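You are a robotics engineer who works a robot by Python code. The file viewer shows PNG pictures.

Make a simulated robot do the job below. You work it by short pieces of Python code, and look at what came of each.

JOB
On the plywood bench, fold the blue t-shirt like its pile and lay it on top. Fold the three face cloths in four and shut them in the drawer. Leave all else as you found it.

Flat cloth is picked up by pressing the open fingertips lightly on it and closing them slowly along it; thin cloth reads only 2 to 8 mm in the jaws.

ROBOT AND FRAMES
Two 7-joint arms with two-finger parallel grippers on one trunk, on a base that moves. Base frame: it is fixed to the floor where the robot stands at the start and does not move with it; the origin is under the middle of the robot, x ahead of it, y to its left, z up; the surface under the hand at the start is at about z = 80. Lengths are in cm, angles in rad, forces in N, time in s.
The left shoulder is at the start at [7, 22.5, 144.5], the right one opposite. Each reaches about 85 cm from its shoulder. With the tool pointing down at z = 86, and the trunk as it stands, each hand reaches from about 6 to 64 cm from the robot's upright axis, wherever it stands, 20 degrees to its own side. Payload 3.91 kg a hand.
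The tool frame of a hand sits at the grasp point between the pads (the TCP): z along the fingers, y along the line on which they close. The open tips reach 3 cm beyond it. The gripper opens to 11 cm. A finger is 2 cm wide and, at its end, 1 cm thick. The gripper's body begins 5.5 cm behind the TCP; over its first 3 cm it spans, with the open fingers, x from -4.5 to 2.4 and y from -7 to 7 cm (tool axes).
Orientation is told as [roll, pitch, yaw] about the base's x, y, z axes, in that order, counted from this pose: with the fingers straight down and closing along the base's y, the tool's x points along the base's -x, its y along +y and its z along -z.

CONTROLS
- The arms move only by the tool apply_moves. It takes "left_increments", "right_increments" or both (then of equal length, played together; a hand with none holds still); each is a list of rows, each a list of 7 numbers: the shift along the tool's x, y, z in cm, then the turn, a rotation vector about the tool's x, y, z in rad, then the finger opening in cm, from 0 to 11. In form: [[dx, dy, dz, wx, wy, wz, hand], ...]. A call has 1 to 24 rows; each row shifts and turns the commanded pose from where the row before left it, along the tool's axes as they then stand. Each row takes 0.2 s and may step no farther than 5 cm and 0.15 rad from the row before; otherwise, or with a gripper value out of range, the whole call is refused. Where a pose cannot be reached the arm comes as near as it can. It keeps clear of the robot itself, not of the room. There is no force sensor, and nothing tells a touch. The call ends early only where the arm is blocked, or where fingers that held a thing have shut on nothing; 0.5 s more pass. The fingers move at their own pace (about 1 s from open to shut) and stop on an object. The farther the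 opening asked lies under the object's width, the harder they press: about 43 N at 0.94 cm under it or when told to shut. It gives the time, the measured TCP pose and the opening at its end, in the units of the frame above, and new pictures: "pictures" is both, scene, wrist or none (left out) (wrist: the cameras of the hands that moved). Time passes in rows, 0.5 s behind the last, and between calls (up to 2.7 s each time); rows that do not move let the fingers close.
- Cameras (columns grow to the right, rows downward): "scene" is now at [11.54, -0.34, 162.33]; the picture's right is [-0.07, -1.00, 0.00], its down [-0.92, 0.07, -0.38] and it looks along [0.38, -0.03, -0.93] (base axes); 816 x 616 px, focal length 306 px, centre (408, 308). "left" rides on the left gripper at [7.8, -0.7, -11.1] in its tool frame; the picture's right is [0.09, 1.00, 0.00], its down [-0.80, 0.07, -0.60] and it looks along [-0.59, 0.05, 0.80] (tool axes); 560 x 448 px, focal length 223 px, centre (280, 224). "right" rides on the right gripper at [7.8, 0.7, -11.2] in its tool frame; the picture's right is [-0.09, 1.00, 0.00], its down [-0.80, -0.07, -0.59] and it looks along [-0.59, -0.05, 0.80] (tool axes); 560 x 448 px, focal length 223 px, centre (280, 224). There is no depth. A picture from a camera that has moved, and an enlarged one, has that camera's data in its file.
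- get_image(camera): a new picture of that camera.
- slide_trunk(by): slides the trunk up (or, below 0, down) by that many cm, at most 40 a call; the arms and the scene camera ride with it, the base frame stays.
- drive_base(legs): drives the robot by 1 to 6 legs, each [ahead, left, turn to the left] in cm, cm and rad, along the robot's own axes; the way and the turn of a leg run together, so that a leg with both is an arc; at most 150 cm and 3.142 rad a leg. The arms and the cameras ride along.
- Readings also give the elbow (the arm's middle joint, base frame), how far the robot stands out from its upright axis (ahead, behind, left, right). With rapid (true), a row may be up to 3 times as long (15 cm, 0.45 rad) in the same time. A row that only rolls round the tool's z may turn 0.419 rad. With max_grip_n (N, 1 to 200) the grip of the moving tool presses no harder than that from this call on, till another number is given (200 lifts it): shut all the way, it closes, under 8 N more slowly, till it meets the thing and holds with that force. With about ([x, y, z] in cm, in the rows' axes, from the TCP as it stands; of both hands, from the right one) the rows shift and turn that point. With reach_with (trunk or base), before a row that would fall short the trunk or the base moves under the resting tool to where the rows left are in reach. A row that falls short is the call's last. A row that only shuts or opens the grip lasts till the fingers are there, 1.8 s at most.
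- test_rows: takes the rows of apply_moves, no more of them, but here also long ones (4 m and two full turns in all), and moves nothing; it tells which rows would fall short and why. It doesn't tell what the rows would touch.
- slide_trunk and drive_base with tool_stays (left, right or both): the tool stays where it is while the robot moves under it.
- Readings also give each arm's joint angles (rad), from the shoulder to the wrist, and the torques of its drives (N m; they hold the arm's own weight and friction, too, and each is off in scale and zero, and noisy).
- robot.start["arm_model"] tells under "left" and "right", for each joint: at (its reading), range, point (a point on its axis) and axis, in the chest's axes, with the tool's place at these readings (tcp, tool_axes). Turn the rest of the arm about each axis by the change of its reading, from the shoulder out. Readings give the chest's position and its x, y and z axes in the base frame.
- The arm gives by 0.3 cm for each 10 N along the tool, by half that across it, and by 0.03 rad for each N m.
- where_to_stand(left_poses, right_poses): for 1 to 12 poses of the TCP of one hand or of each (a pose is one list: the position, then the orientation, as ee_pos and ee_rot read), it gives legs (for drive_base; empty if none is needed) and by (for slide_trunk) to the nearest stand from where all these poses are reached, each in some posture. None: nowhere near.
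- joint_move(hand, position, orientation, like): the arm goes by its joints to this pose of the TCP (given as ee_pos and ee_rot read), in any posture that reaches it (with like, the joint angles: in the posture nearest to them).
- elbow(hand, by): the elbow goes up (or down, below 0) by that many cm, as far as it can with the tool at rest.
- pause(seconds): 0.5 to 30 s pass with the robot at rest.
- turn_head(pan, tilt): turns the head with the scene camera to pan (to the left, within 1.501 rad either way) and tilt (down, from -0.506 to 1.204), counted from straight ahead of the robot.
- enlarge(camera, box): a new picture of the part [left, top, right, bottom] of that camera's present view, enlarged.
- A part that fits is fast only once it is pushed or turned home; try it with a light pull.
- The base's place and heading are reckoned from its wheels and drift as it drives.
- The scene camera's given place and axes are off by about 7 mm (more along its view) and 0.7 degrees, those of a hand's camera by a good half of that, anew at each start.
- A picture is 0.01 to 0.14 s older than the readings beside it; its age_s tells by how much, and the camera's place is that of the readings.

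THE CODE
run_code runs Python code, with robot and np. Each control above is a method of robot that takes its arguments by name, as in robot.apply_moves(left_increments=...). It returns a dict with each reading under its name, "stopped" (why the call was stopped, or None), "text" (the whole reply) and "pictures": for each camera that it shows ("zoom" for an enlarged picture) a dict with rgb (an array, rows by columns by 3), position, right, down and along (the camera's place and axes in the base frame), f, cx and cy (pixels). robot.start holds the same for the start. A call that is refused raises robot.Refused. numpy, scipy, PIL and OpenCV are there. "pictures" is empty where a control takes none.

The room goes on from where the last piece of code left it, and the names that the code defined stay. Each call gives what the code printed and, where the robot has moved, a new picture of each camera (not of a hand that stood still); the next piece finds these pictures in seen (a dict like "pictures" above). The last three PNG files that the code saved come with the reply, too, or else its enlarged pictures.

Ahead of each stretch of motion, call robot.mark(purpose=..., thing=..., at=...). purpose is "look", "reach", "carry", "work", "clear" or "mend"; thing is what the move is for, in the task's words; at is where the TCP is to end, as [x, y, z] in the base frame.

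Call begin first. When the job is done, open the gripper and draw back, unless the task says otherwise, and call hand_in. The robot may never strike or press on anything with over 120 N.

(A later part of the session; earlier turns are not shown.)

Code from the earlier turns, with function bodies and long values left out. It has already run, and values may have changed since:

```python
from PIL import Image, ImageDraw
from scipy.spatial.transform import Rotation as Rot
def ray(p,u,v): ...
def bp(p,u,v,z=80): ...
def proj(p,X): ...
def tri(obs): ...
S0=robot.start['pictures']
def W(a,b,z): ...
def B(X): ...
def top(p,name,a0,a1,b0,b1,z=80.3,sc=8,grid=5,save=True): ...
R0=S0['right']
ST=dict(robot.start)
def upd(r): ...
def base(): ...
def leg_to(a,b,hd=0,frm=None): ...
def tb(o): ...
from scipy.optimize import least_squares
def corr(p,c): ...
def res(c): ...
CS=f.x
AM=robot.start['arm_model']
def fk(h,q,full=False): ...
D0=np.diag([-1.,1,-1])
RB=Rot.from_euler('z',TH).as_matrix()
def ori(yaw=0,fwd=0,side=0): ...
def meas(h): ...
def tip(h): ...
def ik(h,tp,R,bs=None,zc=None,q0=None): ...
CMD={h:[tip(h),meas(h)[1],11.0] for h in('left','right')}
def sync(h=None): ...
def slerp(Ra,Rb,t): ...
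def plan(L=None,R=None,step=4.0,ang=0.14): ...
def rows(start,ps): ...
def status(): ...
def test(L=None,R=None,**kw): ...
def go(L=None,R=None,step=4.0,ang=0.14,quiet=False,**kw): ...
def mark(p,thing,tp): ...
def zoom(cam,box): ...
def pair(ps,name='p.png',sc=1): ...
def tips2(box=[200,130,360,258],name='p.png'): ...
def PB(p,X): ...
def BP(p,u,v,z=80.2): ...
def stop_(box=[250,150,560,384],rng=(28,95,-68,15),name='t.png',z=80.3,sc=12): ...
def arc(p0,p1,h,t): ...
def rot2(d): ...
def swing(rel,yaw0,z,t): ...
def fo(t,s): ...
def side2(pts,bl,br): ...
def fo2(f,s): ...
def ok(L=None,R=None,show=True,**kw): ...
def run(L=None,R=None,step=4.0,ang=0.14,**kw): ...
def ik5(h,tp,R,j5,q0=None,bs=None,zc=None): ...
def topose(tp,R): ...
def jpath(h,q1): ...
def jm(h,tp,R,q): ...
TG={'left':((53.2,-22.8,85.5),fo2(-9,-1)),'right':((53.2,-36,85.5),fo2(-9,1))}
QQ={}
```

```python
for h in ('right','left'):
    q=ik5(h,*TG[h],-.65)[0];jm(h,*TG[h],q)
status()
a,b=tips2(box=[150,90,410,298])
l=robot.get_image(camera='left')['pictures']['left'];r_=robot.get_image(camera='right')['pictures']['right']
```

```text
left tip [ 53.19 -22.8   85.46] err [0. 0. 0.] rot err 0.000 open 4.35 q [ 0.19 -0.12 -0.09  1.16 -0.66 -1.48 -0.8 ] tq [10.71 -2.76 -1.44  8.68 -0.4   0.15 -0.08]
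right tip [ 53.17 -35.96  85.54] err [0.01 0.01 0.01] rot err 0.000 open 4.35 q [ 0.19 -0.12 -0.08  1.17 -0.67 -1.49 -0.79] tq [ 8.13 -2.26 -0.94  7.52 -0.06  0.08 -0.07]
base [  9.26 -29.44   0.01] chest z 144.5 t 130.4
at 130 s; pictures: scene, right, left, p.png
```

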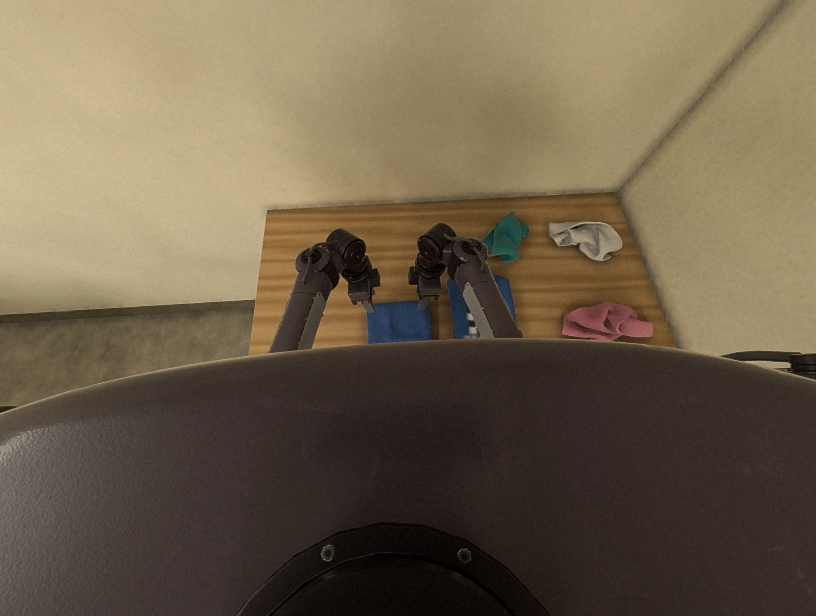

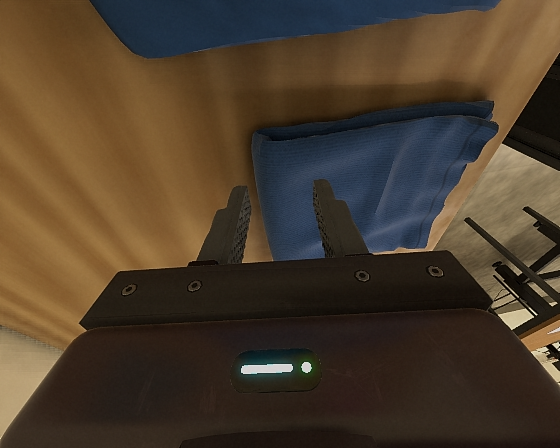

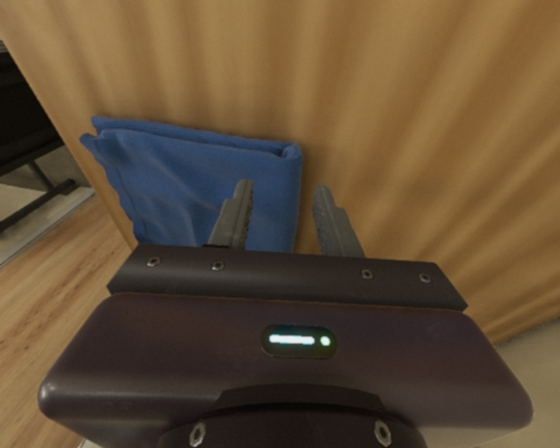

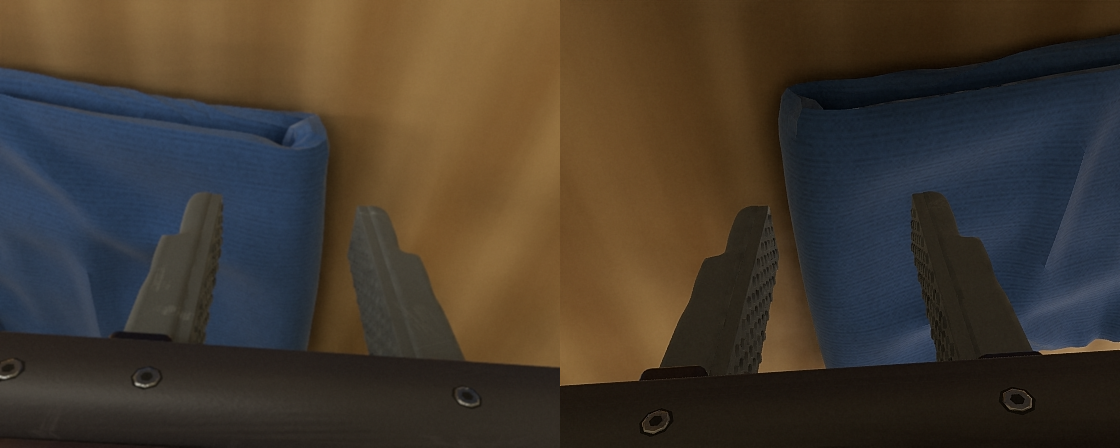

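```python
print(BP(a,329,140,81.3),BP(a,323,240,81.3),BP(b,219,115,81.3),BP(b,236,220,81.3))
print('sides',BP(l,200,133,80.6),BP(r_,370,112,80.6))
fL=BP(a,326,200,81.3)[0];fR=BP(b,230,190,81.3)[0]
aL=fL+0.45-2.15;aR=fR+0.45-2.15;bL=-22.8;bR=-36.0;print(aL,aR)
mark('work','blue t-shirt',(aL,bL,80.7))
run([((aL+.2,bL,83),fo2(-10,-1),None),((aL,bL,81.4),None,None),((aL,bL,80.6),None,None,2)],[((aR+.2,bR,83),fo2(-10,1),None),((aR,bR,81.4),None,None),((aR,bR,80.6),None,None,2)])
a,b=tips2()
```

```text
[ 54.28 -21.59  81.3 ] [ 54.73 -26.32  81.3 ] [ 54.52 -38.15  81.3 ] [ 54.55 -33.47  81.3 ]
sides [ 45.3  -21.38  80.6 ] [ 44.71 -38.99  80.6 ]
52.85621439267428 52.885691551920665
left tip [ 52.86 -22.83  80.75] err [ 0.   -0.03  0.15] rot err 0.008 open 4.35 q [ 0.26 -0.08 -0.16  0.94 -0.59 -1.32 -0.83] tq [11.91 -2.06 -0.81  7.38 -0.2   0.24 -0.18]
right tip [ 52.9  -36.04  80.68] err [ 0.02 -0.04  0.08] rot err 0.005 open 4.32 q [ 0.26 -0.07 -0.16  0.95 -0.6  -1.31 -0.81] tq [ 8.08 -1.35 -0.21  6.24  0.07  0.28 -0.12]
base [  9.26 -29.44   0.01] chest z 144.52 t 131.5
at 132 s; pictures: scene, right, left, p.png
```

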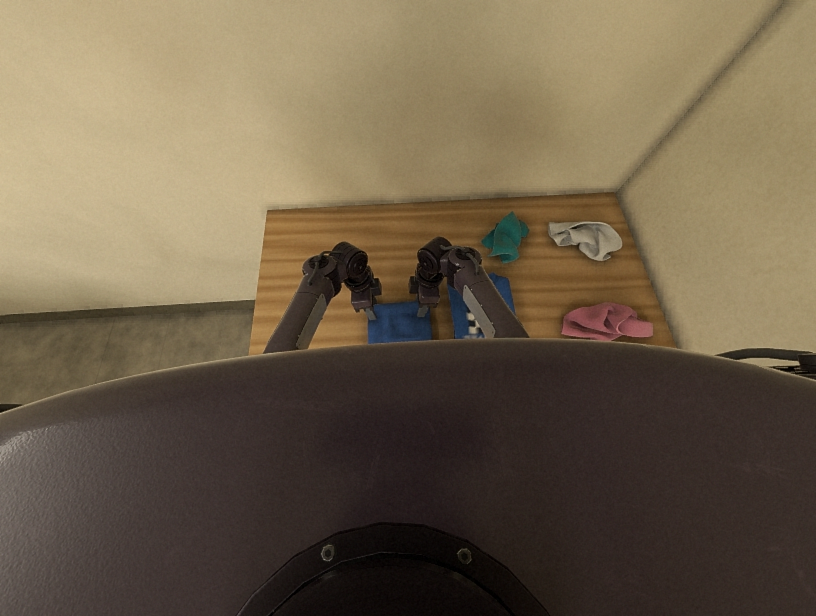

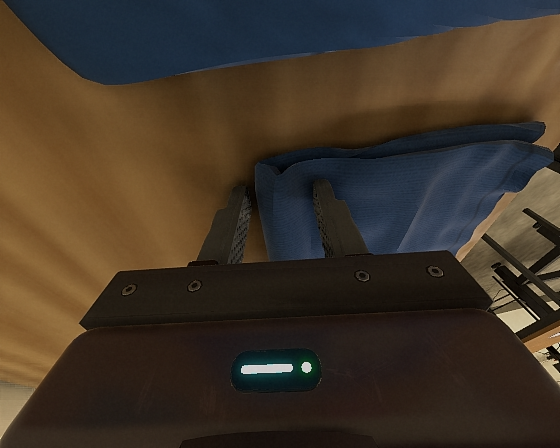

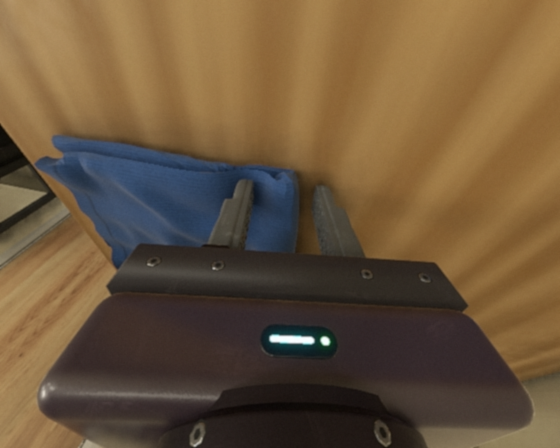

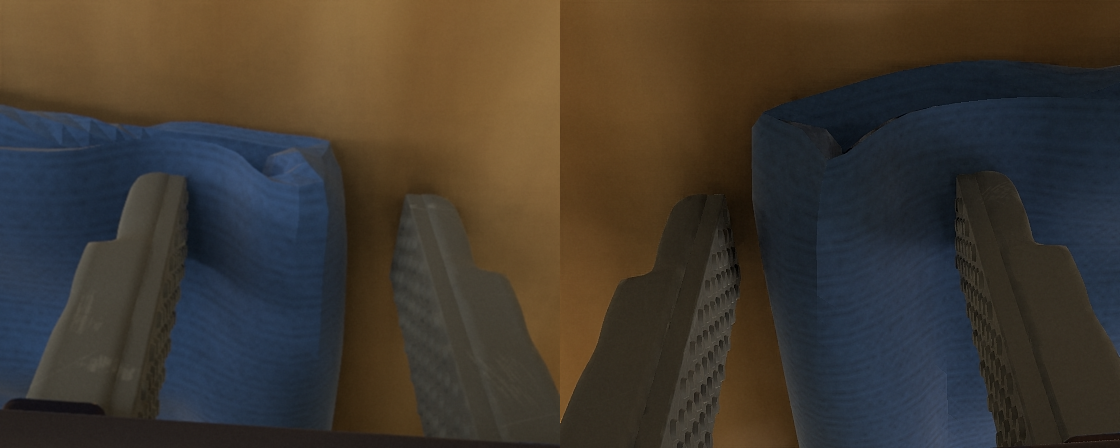

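```python
def pinch(hs,dz=0.12,n=7,shift=None,o1=1.3):
    w={}
    for h in hs:
        p=CMD[h][0]+[0,0,dz]+(0 if shift is None else np.array(shift[h]))
        w[h]=[(p,None,o1,n),(None,None,0,1)]
    return go(w.get('left'),w.get('right'))
pinch(['left','right'],dz=0.15,n=5,o1=1.8)
a,b=tips2()
```

```text
left tip [ 52.85 -22.77  81.02] err [-0.    0.03  0.27] rot err 0.009 open 0.78 q [ 0.27 -0.08 -0.15  0.94 -0.59 -1.33 -0.83] tq [10.39 -2.08 -0.49  7.19 -0.18  0.45 -0.09]
right tip [ 52.97 -35.97  80.91] err [0.08 0.03 0.16] rot err 0.005 open 0.78 q [ 0.26 -0.07 -0.17  0.95 -0.6  -1.32 -0.81] tq [ 7.51 -1.43 -0.06  5.82  0.03 -0.12 -0.1 ]
base [  9.25 -29.43   0.01] chest z 144.51 t 134.6
at 135 s; pictures: scene, right, left, p.png
```

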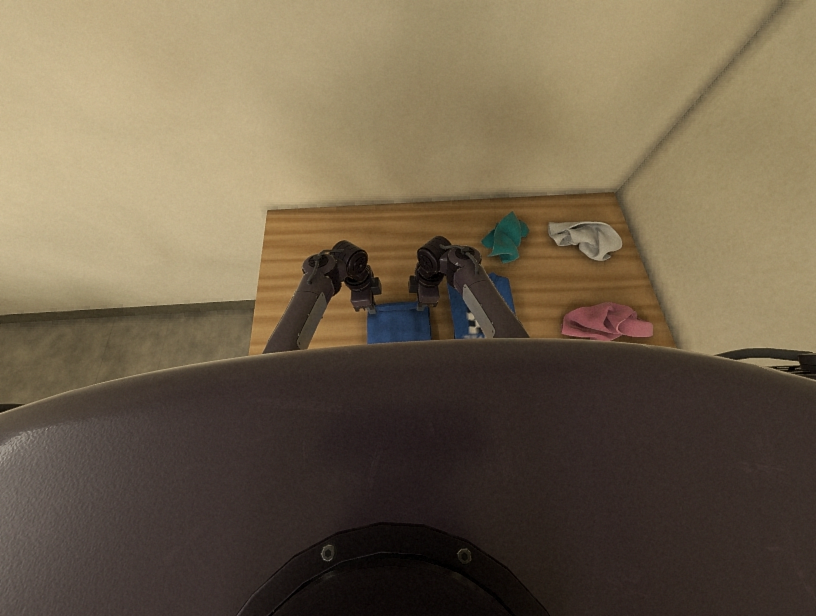

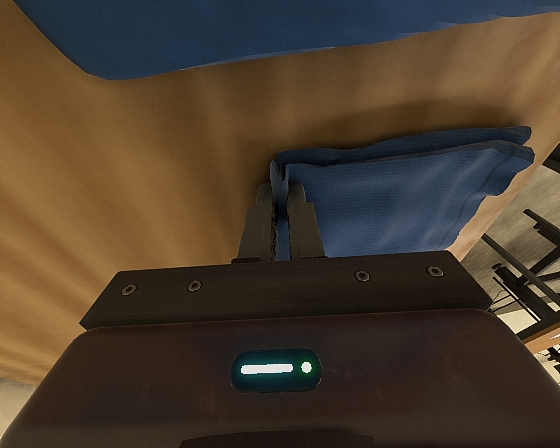

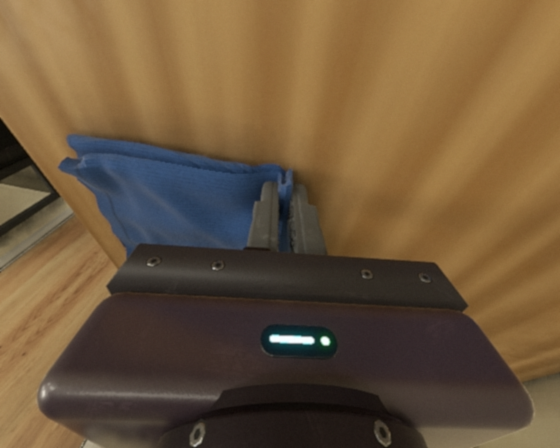

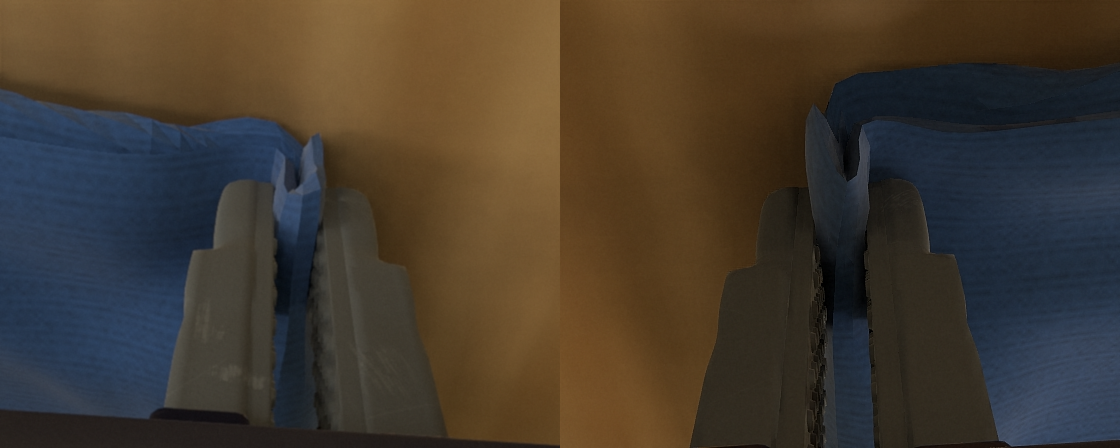

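```python
mark('carry','blue t-shirt',(55,-46.5,106))
def s2(pts,bl=None,br=None,o=None):
    bl=CMD['left'][0][1] if bl is None else bl;br=CMD['right'][0][1] if br is None else br
    return ([((a,bl,z),fo2(f,-1),o,n) for a,z,f,n in pts],[((a,br,z),fo2(f,1),o,n) for a,z,f,n in pts])
Lw,Rw=s2([(52.3,84,-3,2),(50,91,12,2),(47.5,98,26,2),(48,103.5,32,2),(52,106.5,35,3)])
run(Lw,Rw)
a,b=tips2(box=[80,0,480,320])
```

```text
left tip [ 52.04 -22.75 106.51] err [0.04 0.05 0.01] rot err 0.005 open 0.71 q [-0.01  0.57 -0.72  2.23 -0.12 -1.3  -0.54] tq [ 6.72  0.4   3.42  9.09  0.7   0.87 -0.12]
right tip [ 52.05 -36.03 106.43] err [ 0.05 -0.03 -0.07] rot err 0.005 open 0.71 q [ 0.01  0.59 -0.76  2.23 -0.06 -1.31 -0.55] tq [ 5.08  1.01  2.65  7.9   0.79  0.56 -0.05]
base [  9.25 -29.43   0.01] chest z 144.49 t 137.7
at 138 s; pictures: scene, right, left, p.png
```

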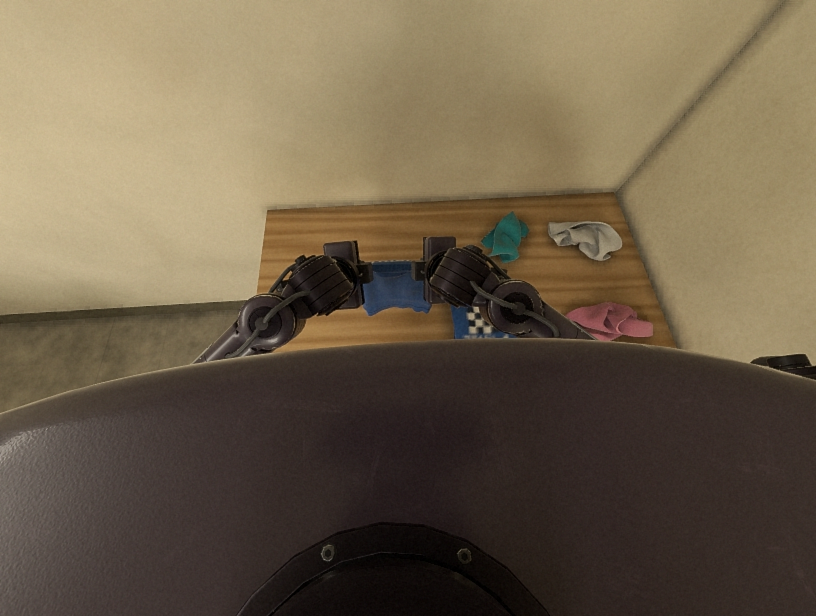

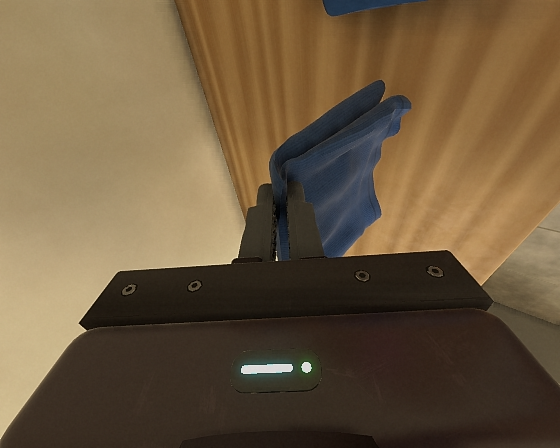

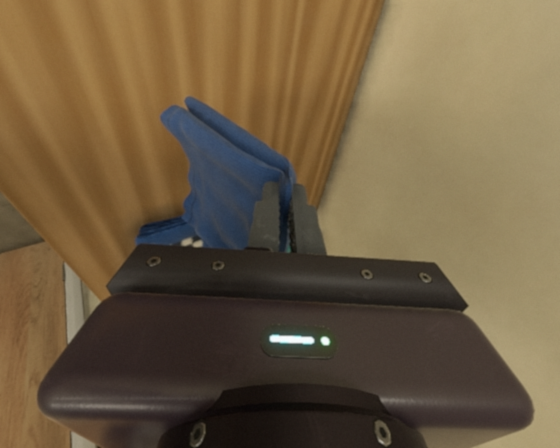

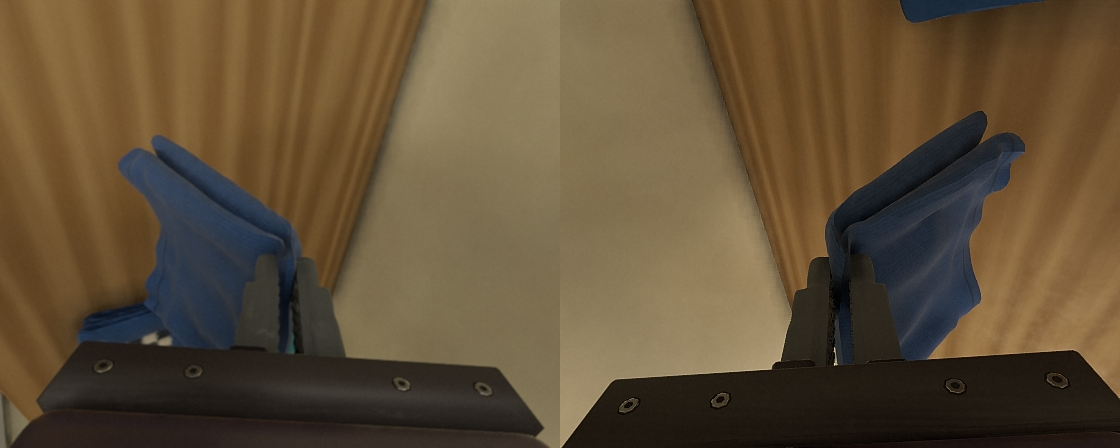

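```python
l=seen['left'];r_=seen['right'];sc=corr(seen['scene'],CS)
tb([(l,162,117),(r_,381,212),(sc,369,316)])
tb([(l,184,220),(r_,410,105),(sc,430,313)])
p=zoom('scene',[340,230,540,381])
Image.fromarray(p['rgb']).save('c.png')
top(p,'t.png',35,70,-68,-38,z=83.8,sc=20)
```

```text
[ 47.76 -22.59  89.71] [0.59 0.33 0.48]
[ 47.44 -37.44  90.19] [0.49 0.27 0.32]
at 140 s; pictures: c.png, t.png
```

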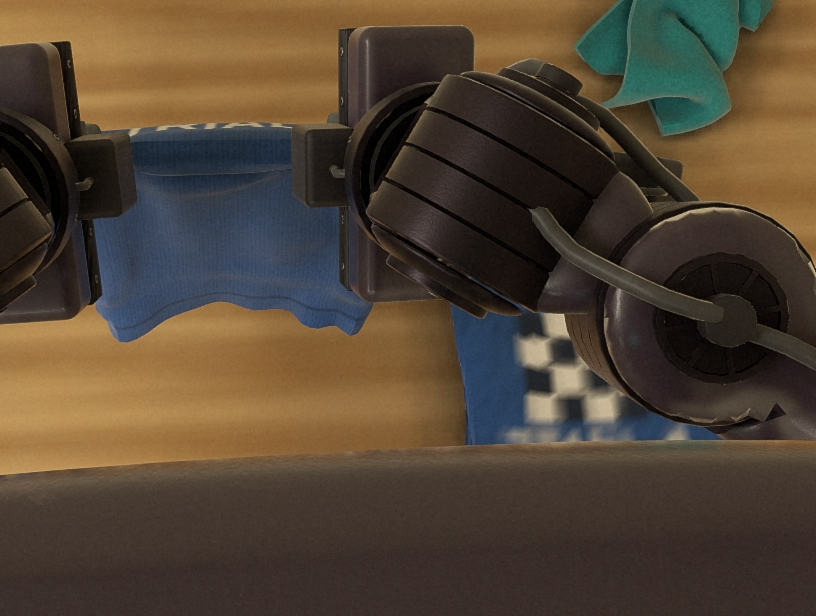

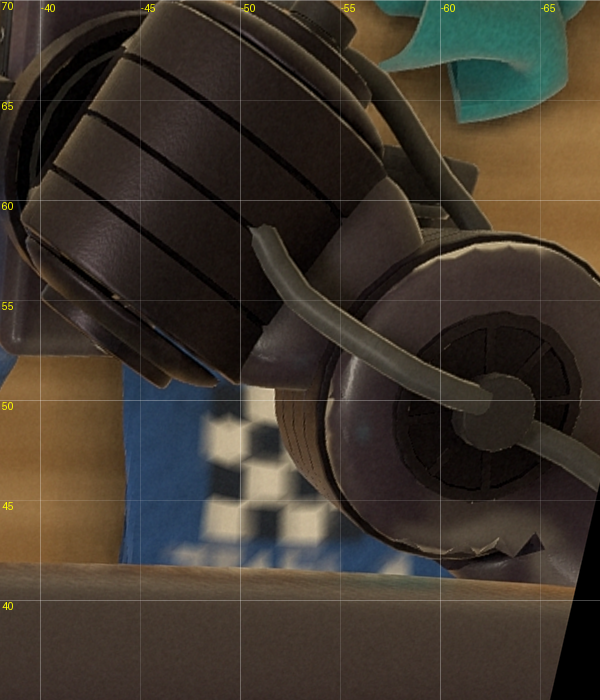

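```python
upd(robot.drive_base(legs=[leg_to(4,-52.5)]));sync();status()
bl,br=-22.75-23.05,-36.03-23.05
Lw,Rw=s2([(56,106,37,2),(63,104.5,40,2),(65.3,101.5,40,2)],bl,br)
run(Lw,Rw)
a,b=tips2(box=[80,0,480,320])
p=zoom('scene',[310,190,510,341]);Image.fromarray(p['rgb']).save('c.png')
```

```text
left tip [ 47.01 -46.42 106.6 ] err [0. 0. 0.] rot err 0.000 open 0.71 q [-0.01  0.57 -0.72  2.23 -0.12 -1.3  -0.54] tq [ 6.1   0.23  3.8   8.2   0.58  0.73 -0.15]
right tip [ 46.86 -59.71 106.5 ] err [0. 0. 0.] rot err 0.000 open 0.71 q [ 0.01  0.59 -0.76  2.23 -0.06 -1.31 -0.55] tq [ 4.43  0.64  3.    7.51  0.65  0.71 -0.14]
base [  4.23 -52.55  -0.  ] chest z 144.49 t 142.1
left tip [ 65.27 -45.72 101.52] err [-0.03  0.08  0.02] rot err 0.006 open 0.71 q [ 0.3   0.31 -0.61  1.6  -0.2  -1.   -0.67] tq [12.73 -0.33  4.26  9.42  0.98  0.82 -0.13]
right tip [ 65.23 -58.96 101.49] err [-0.07  0.12 -0.01] rot err 0.003 open 0.71 q [ 0.31  0.3  -0.65  1.58 -0.16 -1.01 -0.68] tq [ 8.89 -0.16  3.17  8.14  0.97  0.78 -0.08]
base [  4.24 -52.54  -0.  ] chest z 144.49 t 144.3
at 145 s; pictures: scene, right, left, p.png, c.png
```

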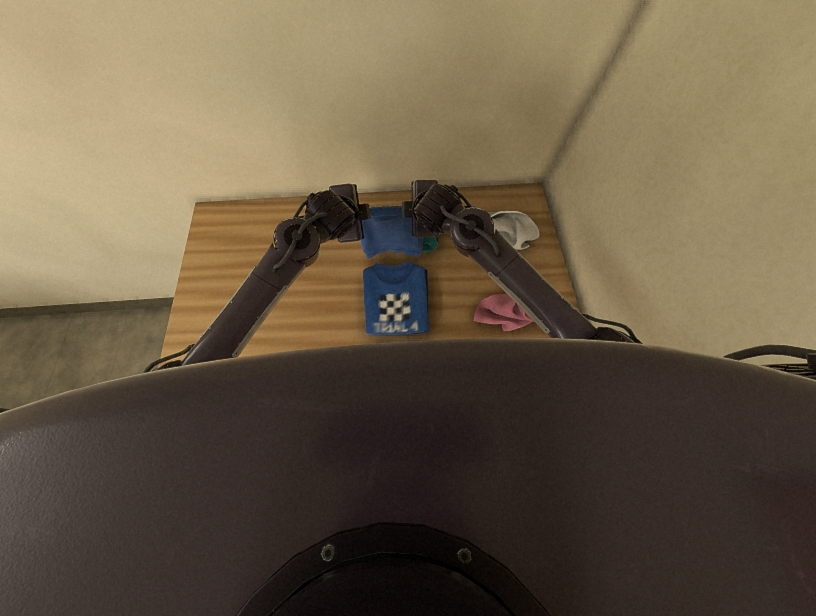

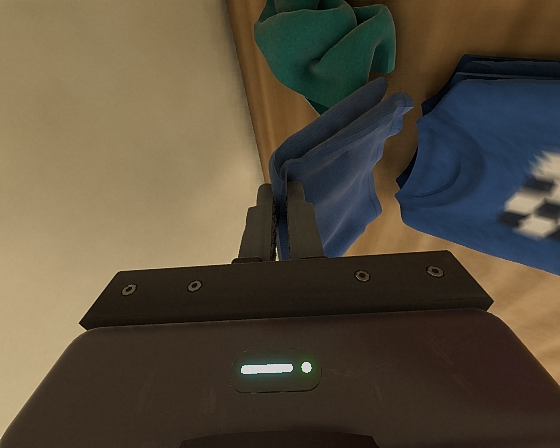

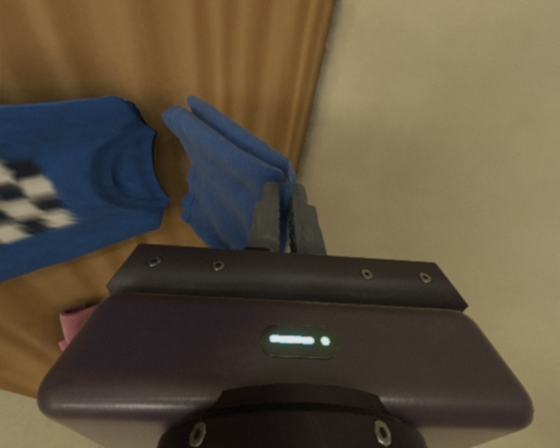

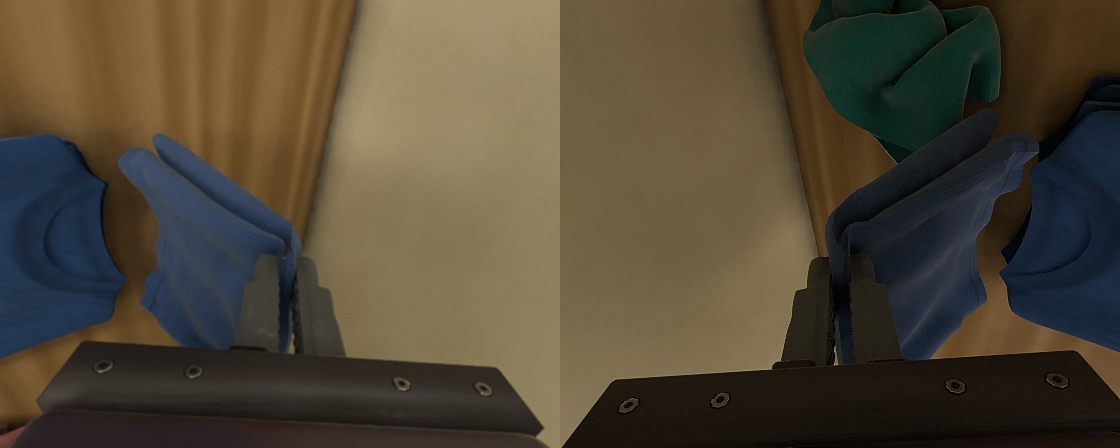

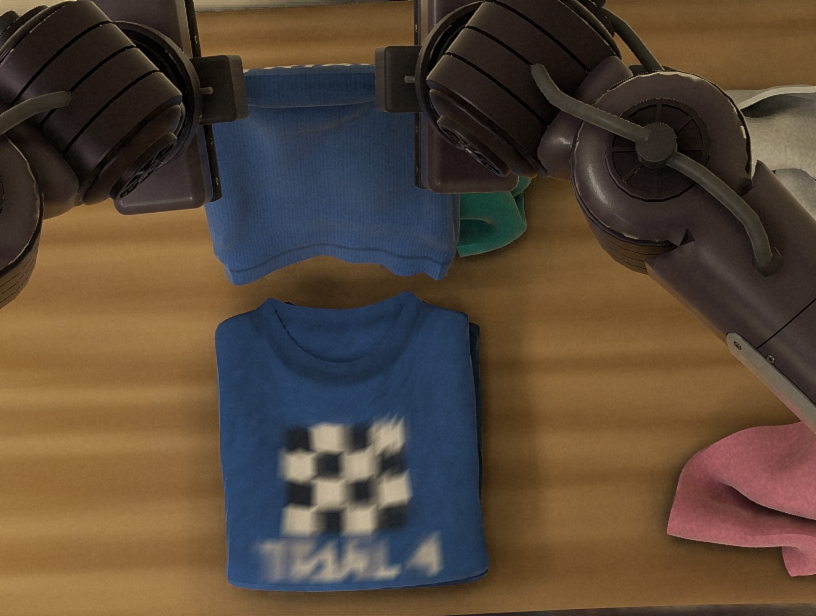

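```python
mark('carry','blue t-shirt',(42,bl,86))
Lw,Rw=s2([(64.8,99.7,40,2),(60,98.5,41,2),(55,95.2,42,3),(50,91.2,43,3),(45.5,88,44,3),(43.5,86.8,45,2)],bl,br)
run(Lw,Rw)
p=zoom('scene',[310,220,510,371]);Image.fromarray(p['rgb']).save('c.png')
top(p,'t.png',35,70,-68,-38,z=85,sc=20)
```

```text
left tip [ 43.46 -45.73  86.79] err [-0.04  0.07 -0.01] rot err 0.005 open 0.71 q [-0.05  0.53 -1.16  1.65  0.65 -0.59 -0.84] tq [ 4.87 -0.23  1.83  8.03  0.76  0.95 -0.12]
right tip [ 43.42 -58.96  86.82] err [-0.08  0.12  0.02] rot err 0.004 open 0.71 q [-0.02  0.5  -1.21  1.63  0.68 -0.61 -0.84] tq [ 3.34  0.39  1.48  7.11  0.9   0.88 -0.12]
base [  4.24 -52.54  -0.  ] chest z 144.5 t 148.7
at 149 s; pictures: scene, right, left, c.png, t.png
```

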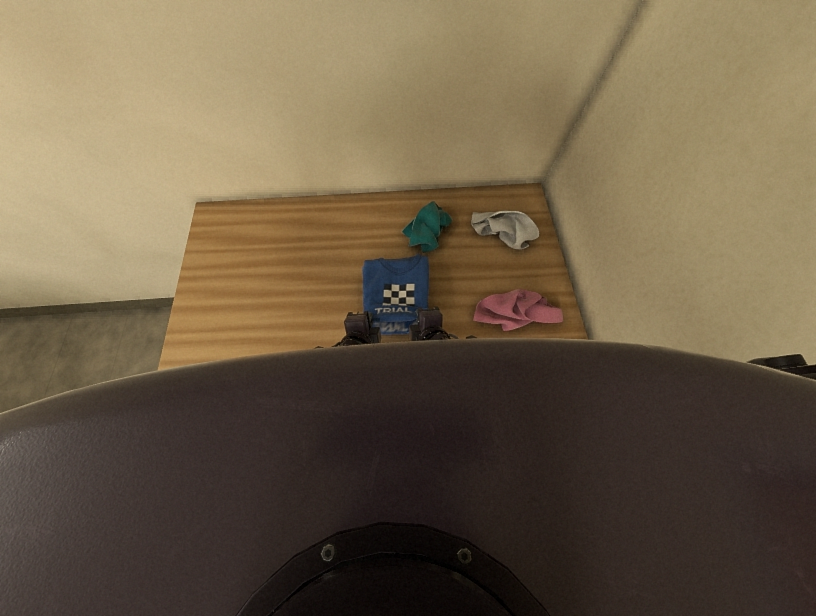

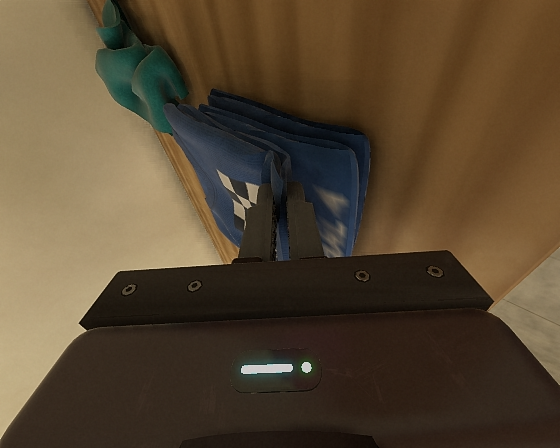

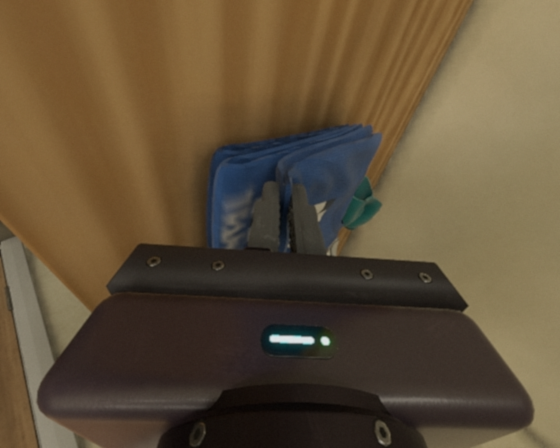

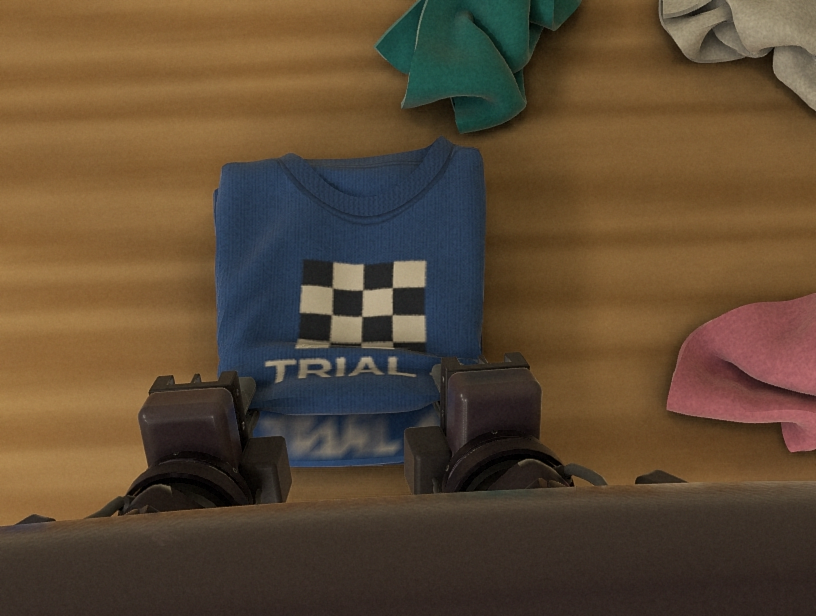

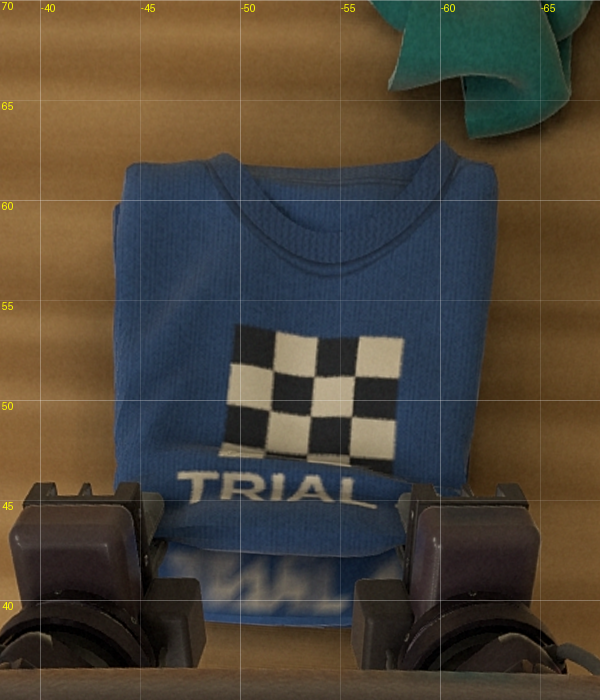

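```python
Lw,Rw=s2([(41.7,86.1,46,3)],bl,br);run(Lw,Rw,quiet=True)
mark('clear','blue t-shirt',(33,bl,90))
Lw,Rw=s2([(41.7,86.1,46,1),(36.5,85.8,42,4),(34,89,25,3)],bl,br,o=2.4);run(Lw,Rw)
p=zoom('scene',[310,220,510,371]);Image.fromarray(p['rgb']).save('c.png')
top(p,'t.png',35,70,-68,-38,z=85,sc=20)
```

```text
left tip [ 33.96 -45.84  88.87] err [-0.04 -0.04 -0.13] rot err 0.007 open 2.41 q [-0.2   0.64 -1.04  1.96  0.38 -0.95 -0.74] tq [ 2.88  0.37  1.13  9.24  0.36  0.79 -0.13]
right tip [ 33.95 -58.95  88.96] err [-0.05  0.13 -0.04] rot err 0.005 open 2.41 q [-0.16  0.62 -1.09  1.94  0.43 -0.98 -0.76] tq [ 2.1   0.47  1.18  7.57  0.45  0.71 -0.06]
base [  4.24 -52.54  -0.  ] chest z 144.5 t 160.7
at 161 s; pictures: scene, right, left, c.png, t.png
```

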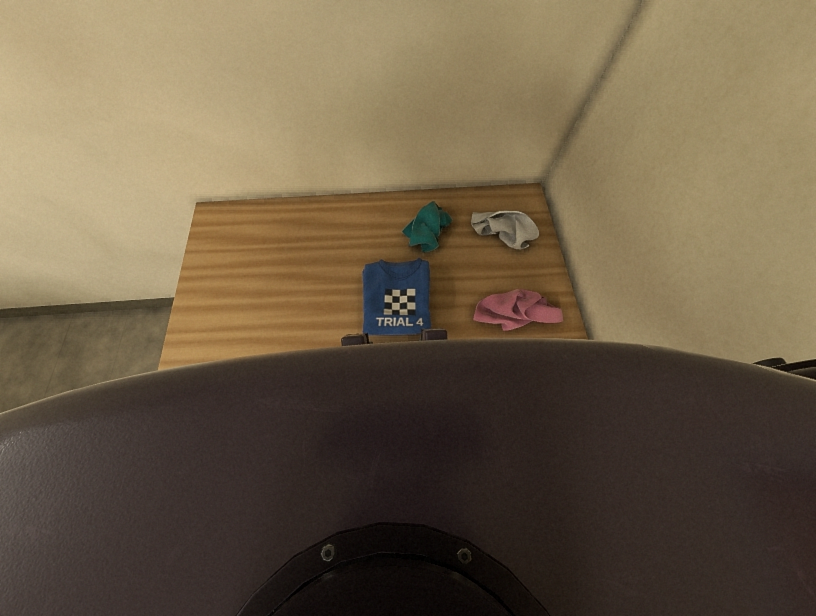

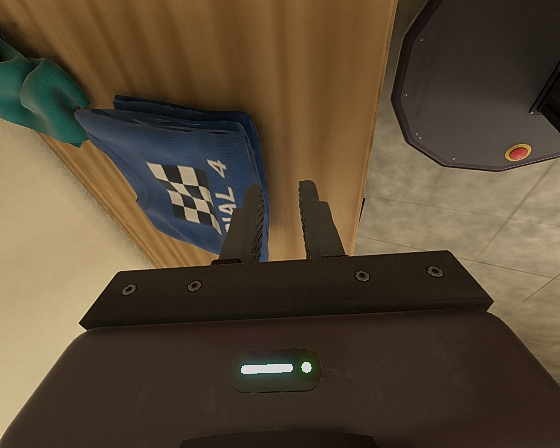

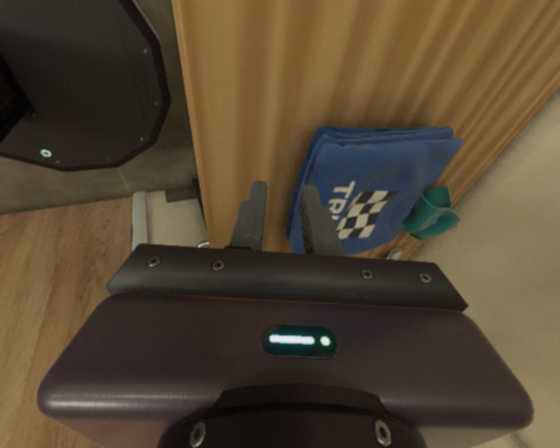

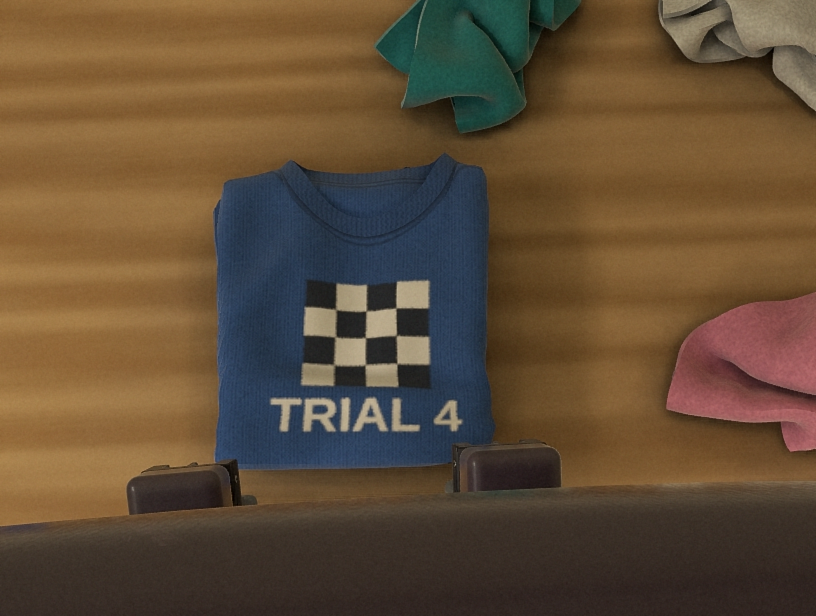

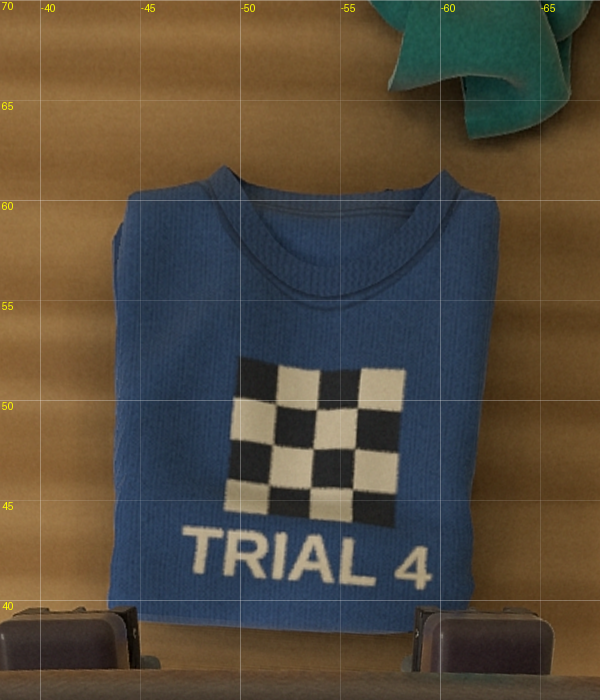

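```python
G1=zoom('scene',[385,195,470,259]);Image.fromarray(G1['rgb']).save('g.png')
W1=zoom('scene',[462,197,552,265]);Image.fromarray(W1['rgb']).save('w.png')
P1=zoom('scene',[465,268,571,348]);Image.fromarray(P1['rgb']).save('k.png')
```

```text
at 161 s; pictures: g.png, w.png, k.png
```

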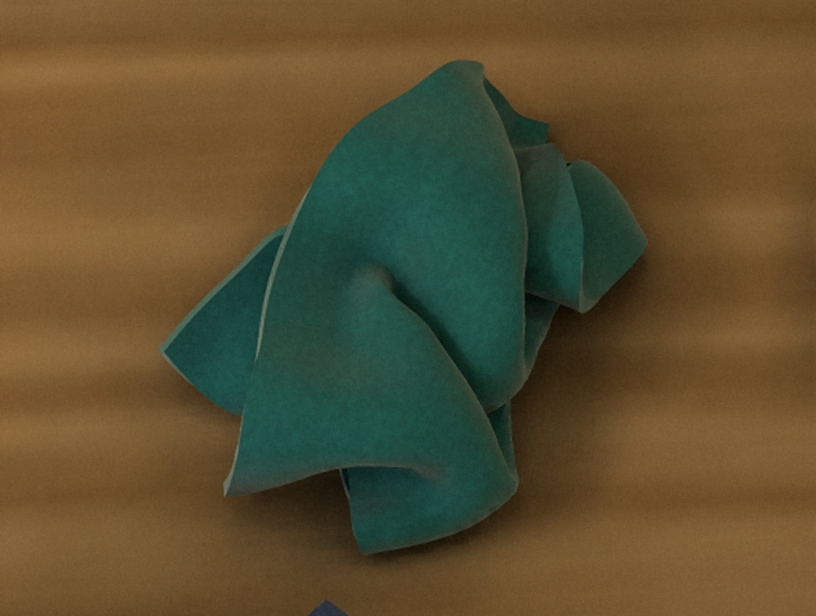

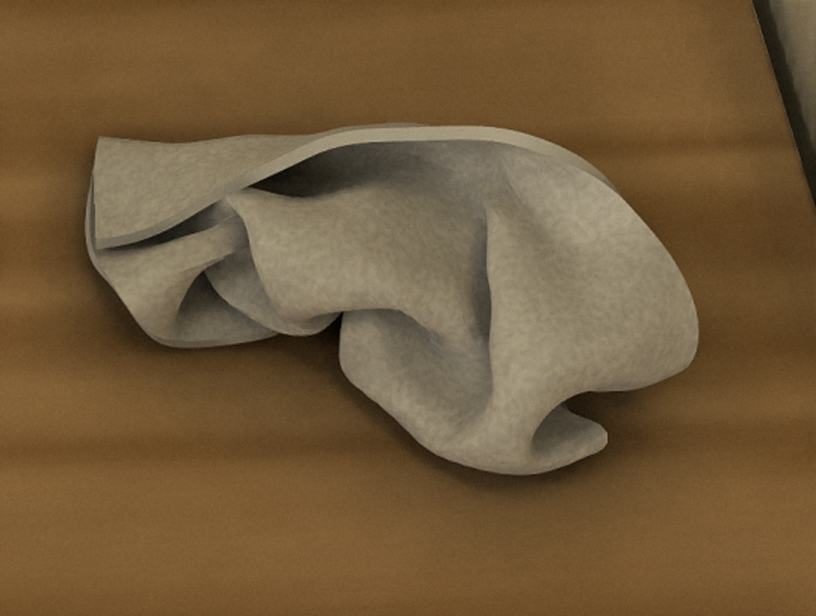

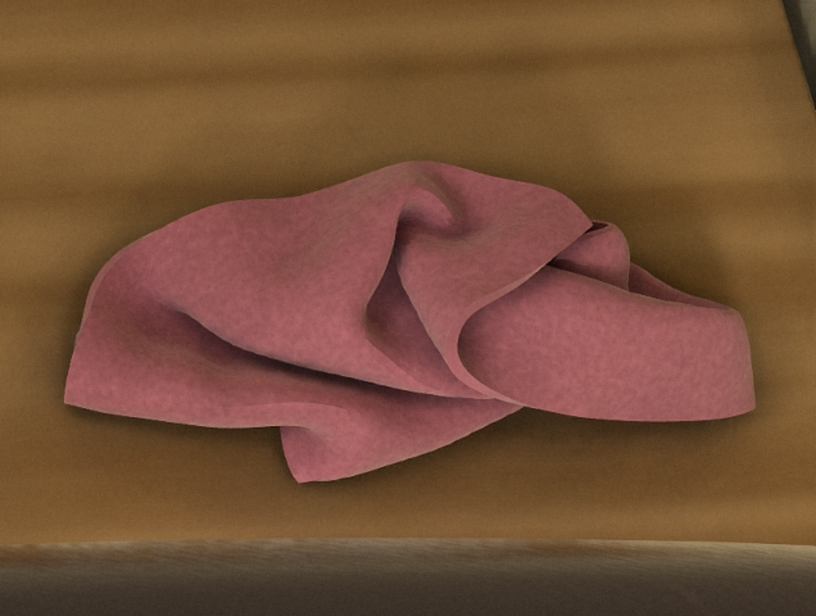

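```python
s0=corr(S0['scene'],CS)
tb([(s0,564.5,282.5),(R0,56,189)])
for z in (70,73,76): print(z,BP(s0,564.5,282.5,z),BP(s0,604.5,262,z),BP(s0,517.5,302,z+3),BP(s0,622,246,z+3))
a=zoom('left',[130,170,270,282]);b=zoom('right',[300,150,460,278]);pair([a,b])
Image.fromarray(R0['rgb'][130:260,0:160]).resize((960,780),Image.BICUBIC).save('c.png')
print(BP(seen['right'],363,198,77),BP(seen['right'],360,225,77),BP(seen['right'],395,20,80))
```

```text
[ 28.35 -72.34  69.46] [0.42 0.42]
70 [ 28.62 -72.25  70.  ] [ 29.07 -89.56  70.  ] [ 28.84 -52.4   73.  ] [ 30.84 -96.31  73.  ]
73 [ 28.   -70.04  73.  ] [ 28.44 -86.79  73.  ] [ 28.2  -50.79  76.  ] [ 30.13 -93.22  76.  ]
76 [ 27.39 -67.83  76.  ] [ 27.81 -84.02  76.  ] [ 27.56 -49.18  79.  ] [ 29.42 -90.13  79.  ]
[ 29.06 -50.71  77.  ] [ 28.83 -46.11  77.  ] [ 28.84 -67.14  80.  ]
at 161 s; pictures: p.png, c.png
```

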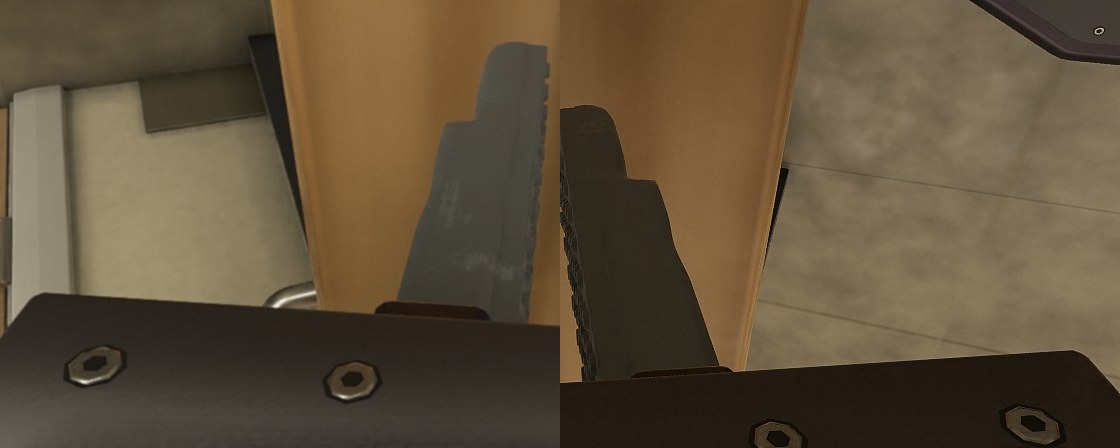

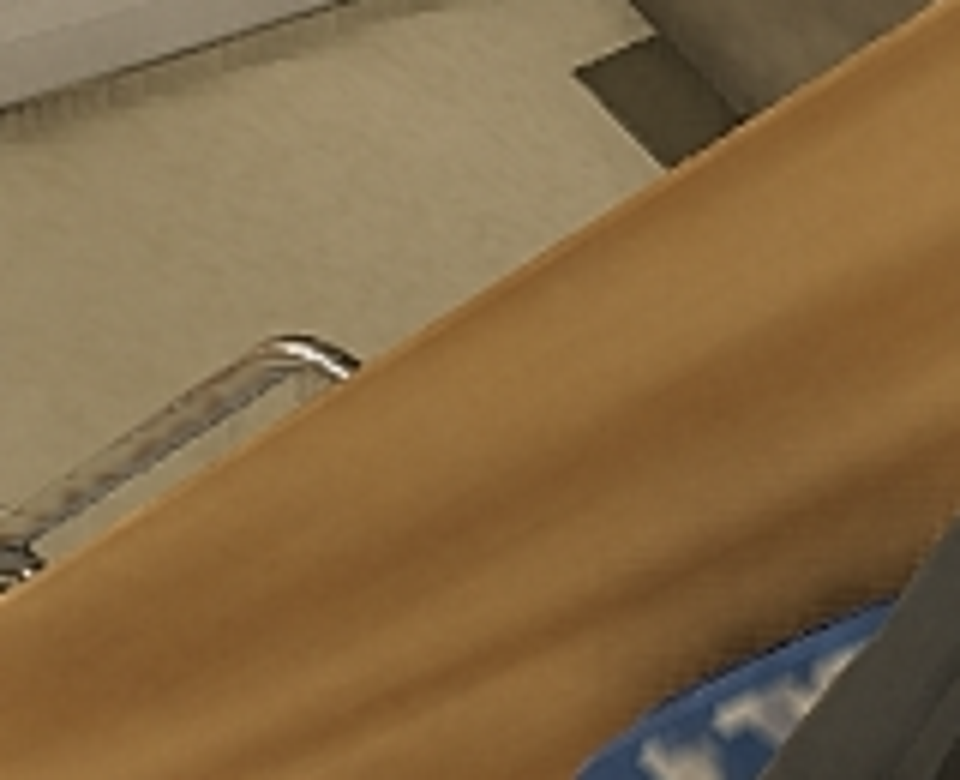

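```python
print('leg',BP(r_,410,105,0), )
rr=seen['right'];ll=seen['left']
print([BP(rr,u,v,0) for u,v in((555,180),(555,250),(450,240))],[BP(ll,u,v,0) for u,v in((0,213),(130,196),(0,0))])
print('base edge',[BP(rr,u,v,25) for u,v in((392,97),(405,140),(445,167),(520,171))],[BP(ll,u,v,25) for u,v in((171,100),(158,142),(120,167),(50,168))])
def horiz(f,cam):
    return ori(90 if cam=='right' else -90,fwd=f)
for bs in ((-12,-54,0),(-6,-52,0)):
  for zc in (132,124):
    print(bs,zc,ik('right',(29.6,-80.8,69.3),horiz(68,'right'),bs=bs,zc=zc),ik('right',(3,-80.8,69.3),horiz(68,'right'),bs=bs,zc=zc))
```

```text
leg [59.45 -9.    0.  ]
[array([-29.31, -13.01,   0.  ]), array([-47.02,  19.72,   0.  ]), array([-11.01,  25.87,  -0.  ])] [array([ -38.6 , -106.58,    0.  ]), array([   5.09, -107.  ,    0.  ]), array([ -3.93, -43.7 ,   0.  ])]
base edge [array([ 29.4 , -47.15,  25.  ]), array([ 23.23, -35.23,  25.  ]), array([ 10.26, -27.57,  25.  ]), array([ -7.08, -28.51,  25.  ])] [array([ 29.95, -58.94,  25.  ]), array([ 23.83, -70.85,  25.  ]), array([ 11.41, -78.06,  25.  ]), array([ -4.82, -76.34,  25.  ])]
(-12, -54, 0) 132 (array([-0.09,  0.56, -1.11,  1.08,  0.91,  0.04, -0.6 ]), 0.003013305559893506) (array([-0.49,  0.46, -1.26,  0.89,  1.42,  0.24, -0.43]), 0.005060238556209083)
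(-12, -54, 0) 124 (array([-0.17,  0.79, -1.08,  1.52,  0.92, -0.12, -0.73]), 0.0014898597604664388) (array([-0.64,  0.73, -1.22,  1.43,  1.42,  0.21, -0.68]), 0.002310163900796133)
(-6, -52, 0) 132 (array([-0.2 ,  0.61, -1.13,  1.12,  1.01,  0.09, -0.57]), 0.0029723499492845897) (array([-0.63,  0.34, -0.98,  0.71,  1.42,  0.53, -0.34]), 0.009773596847735353)
(-6, -52, 0) 124 (array([-0.29,  0.86, -1.11,  1.56,  1.04, -0.06, -0.7 ]), 0.0015377260252098894) (array([-0.83,  0.65, -1.03,  1.3 ,  1.42,  0.4 , -0.6 ]), 0.0033314278584292514)
at 161 s; pictures: none, as the robot has not moved
```

```python
mark('reach','drawer',(22,-81,71))
upd(robot.drive_base(legs=[leg_to(-15,-48)]));sync()
upd(robot.slide_trunk(by=-15));sync();status()
D1=zoom('scene',[430,230,640,389]);Image.fromarray(D1['rgb']).save('c.png')
```

```text
left tip [ 14.99 -41.09  74.03] err [0. 0. 0.] rot err 0.000 open 2.41 q [-0.2   0.65 -1.05  1.96  0.39 -0.95 -0.74] tq [ 2.51  0.24  0.97  8.57  0.18  0.87 -0.08]
right tip [ 15.1  -54.36  74.  ] err [0. 0. 0.] rot err 0.000 open 2.41 q [-0.17  0.62 -1.09  1.94  0.42 -0.98 -0.76] tq [ 1.57  0.55  1.08  7.33  0.42  0.77 -0.03]
base [-14.23 -48.51   0.  ] chest z 129.57 t 165.3
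at 165 s; pictures: scene, right, left, c.png
```

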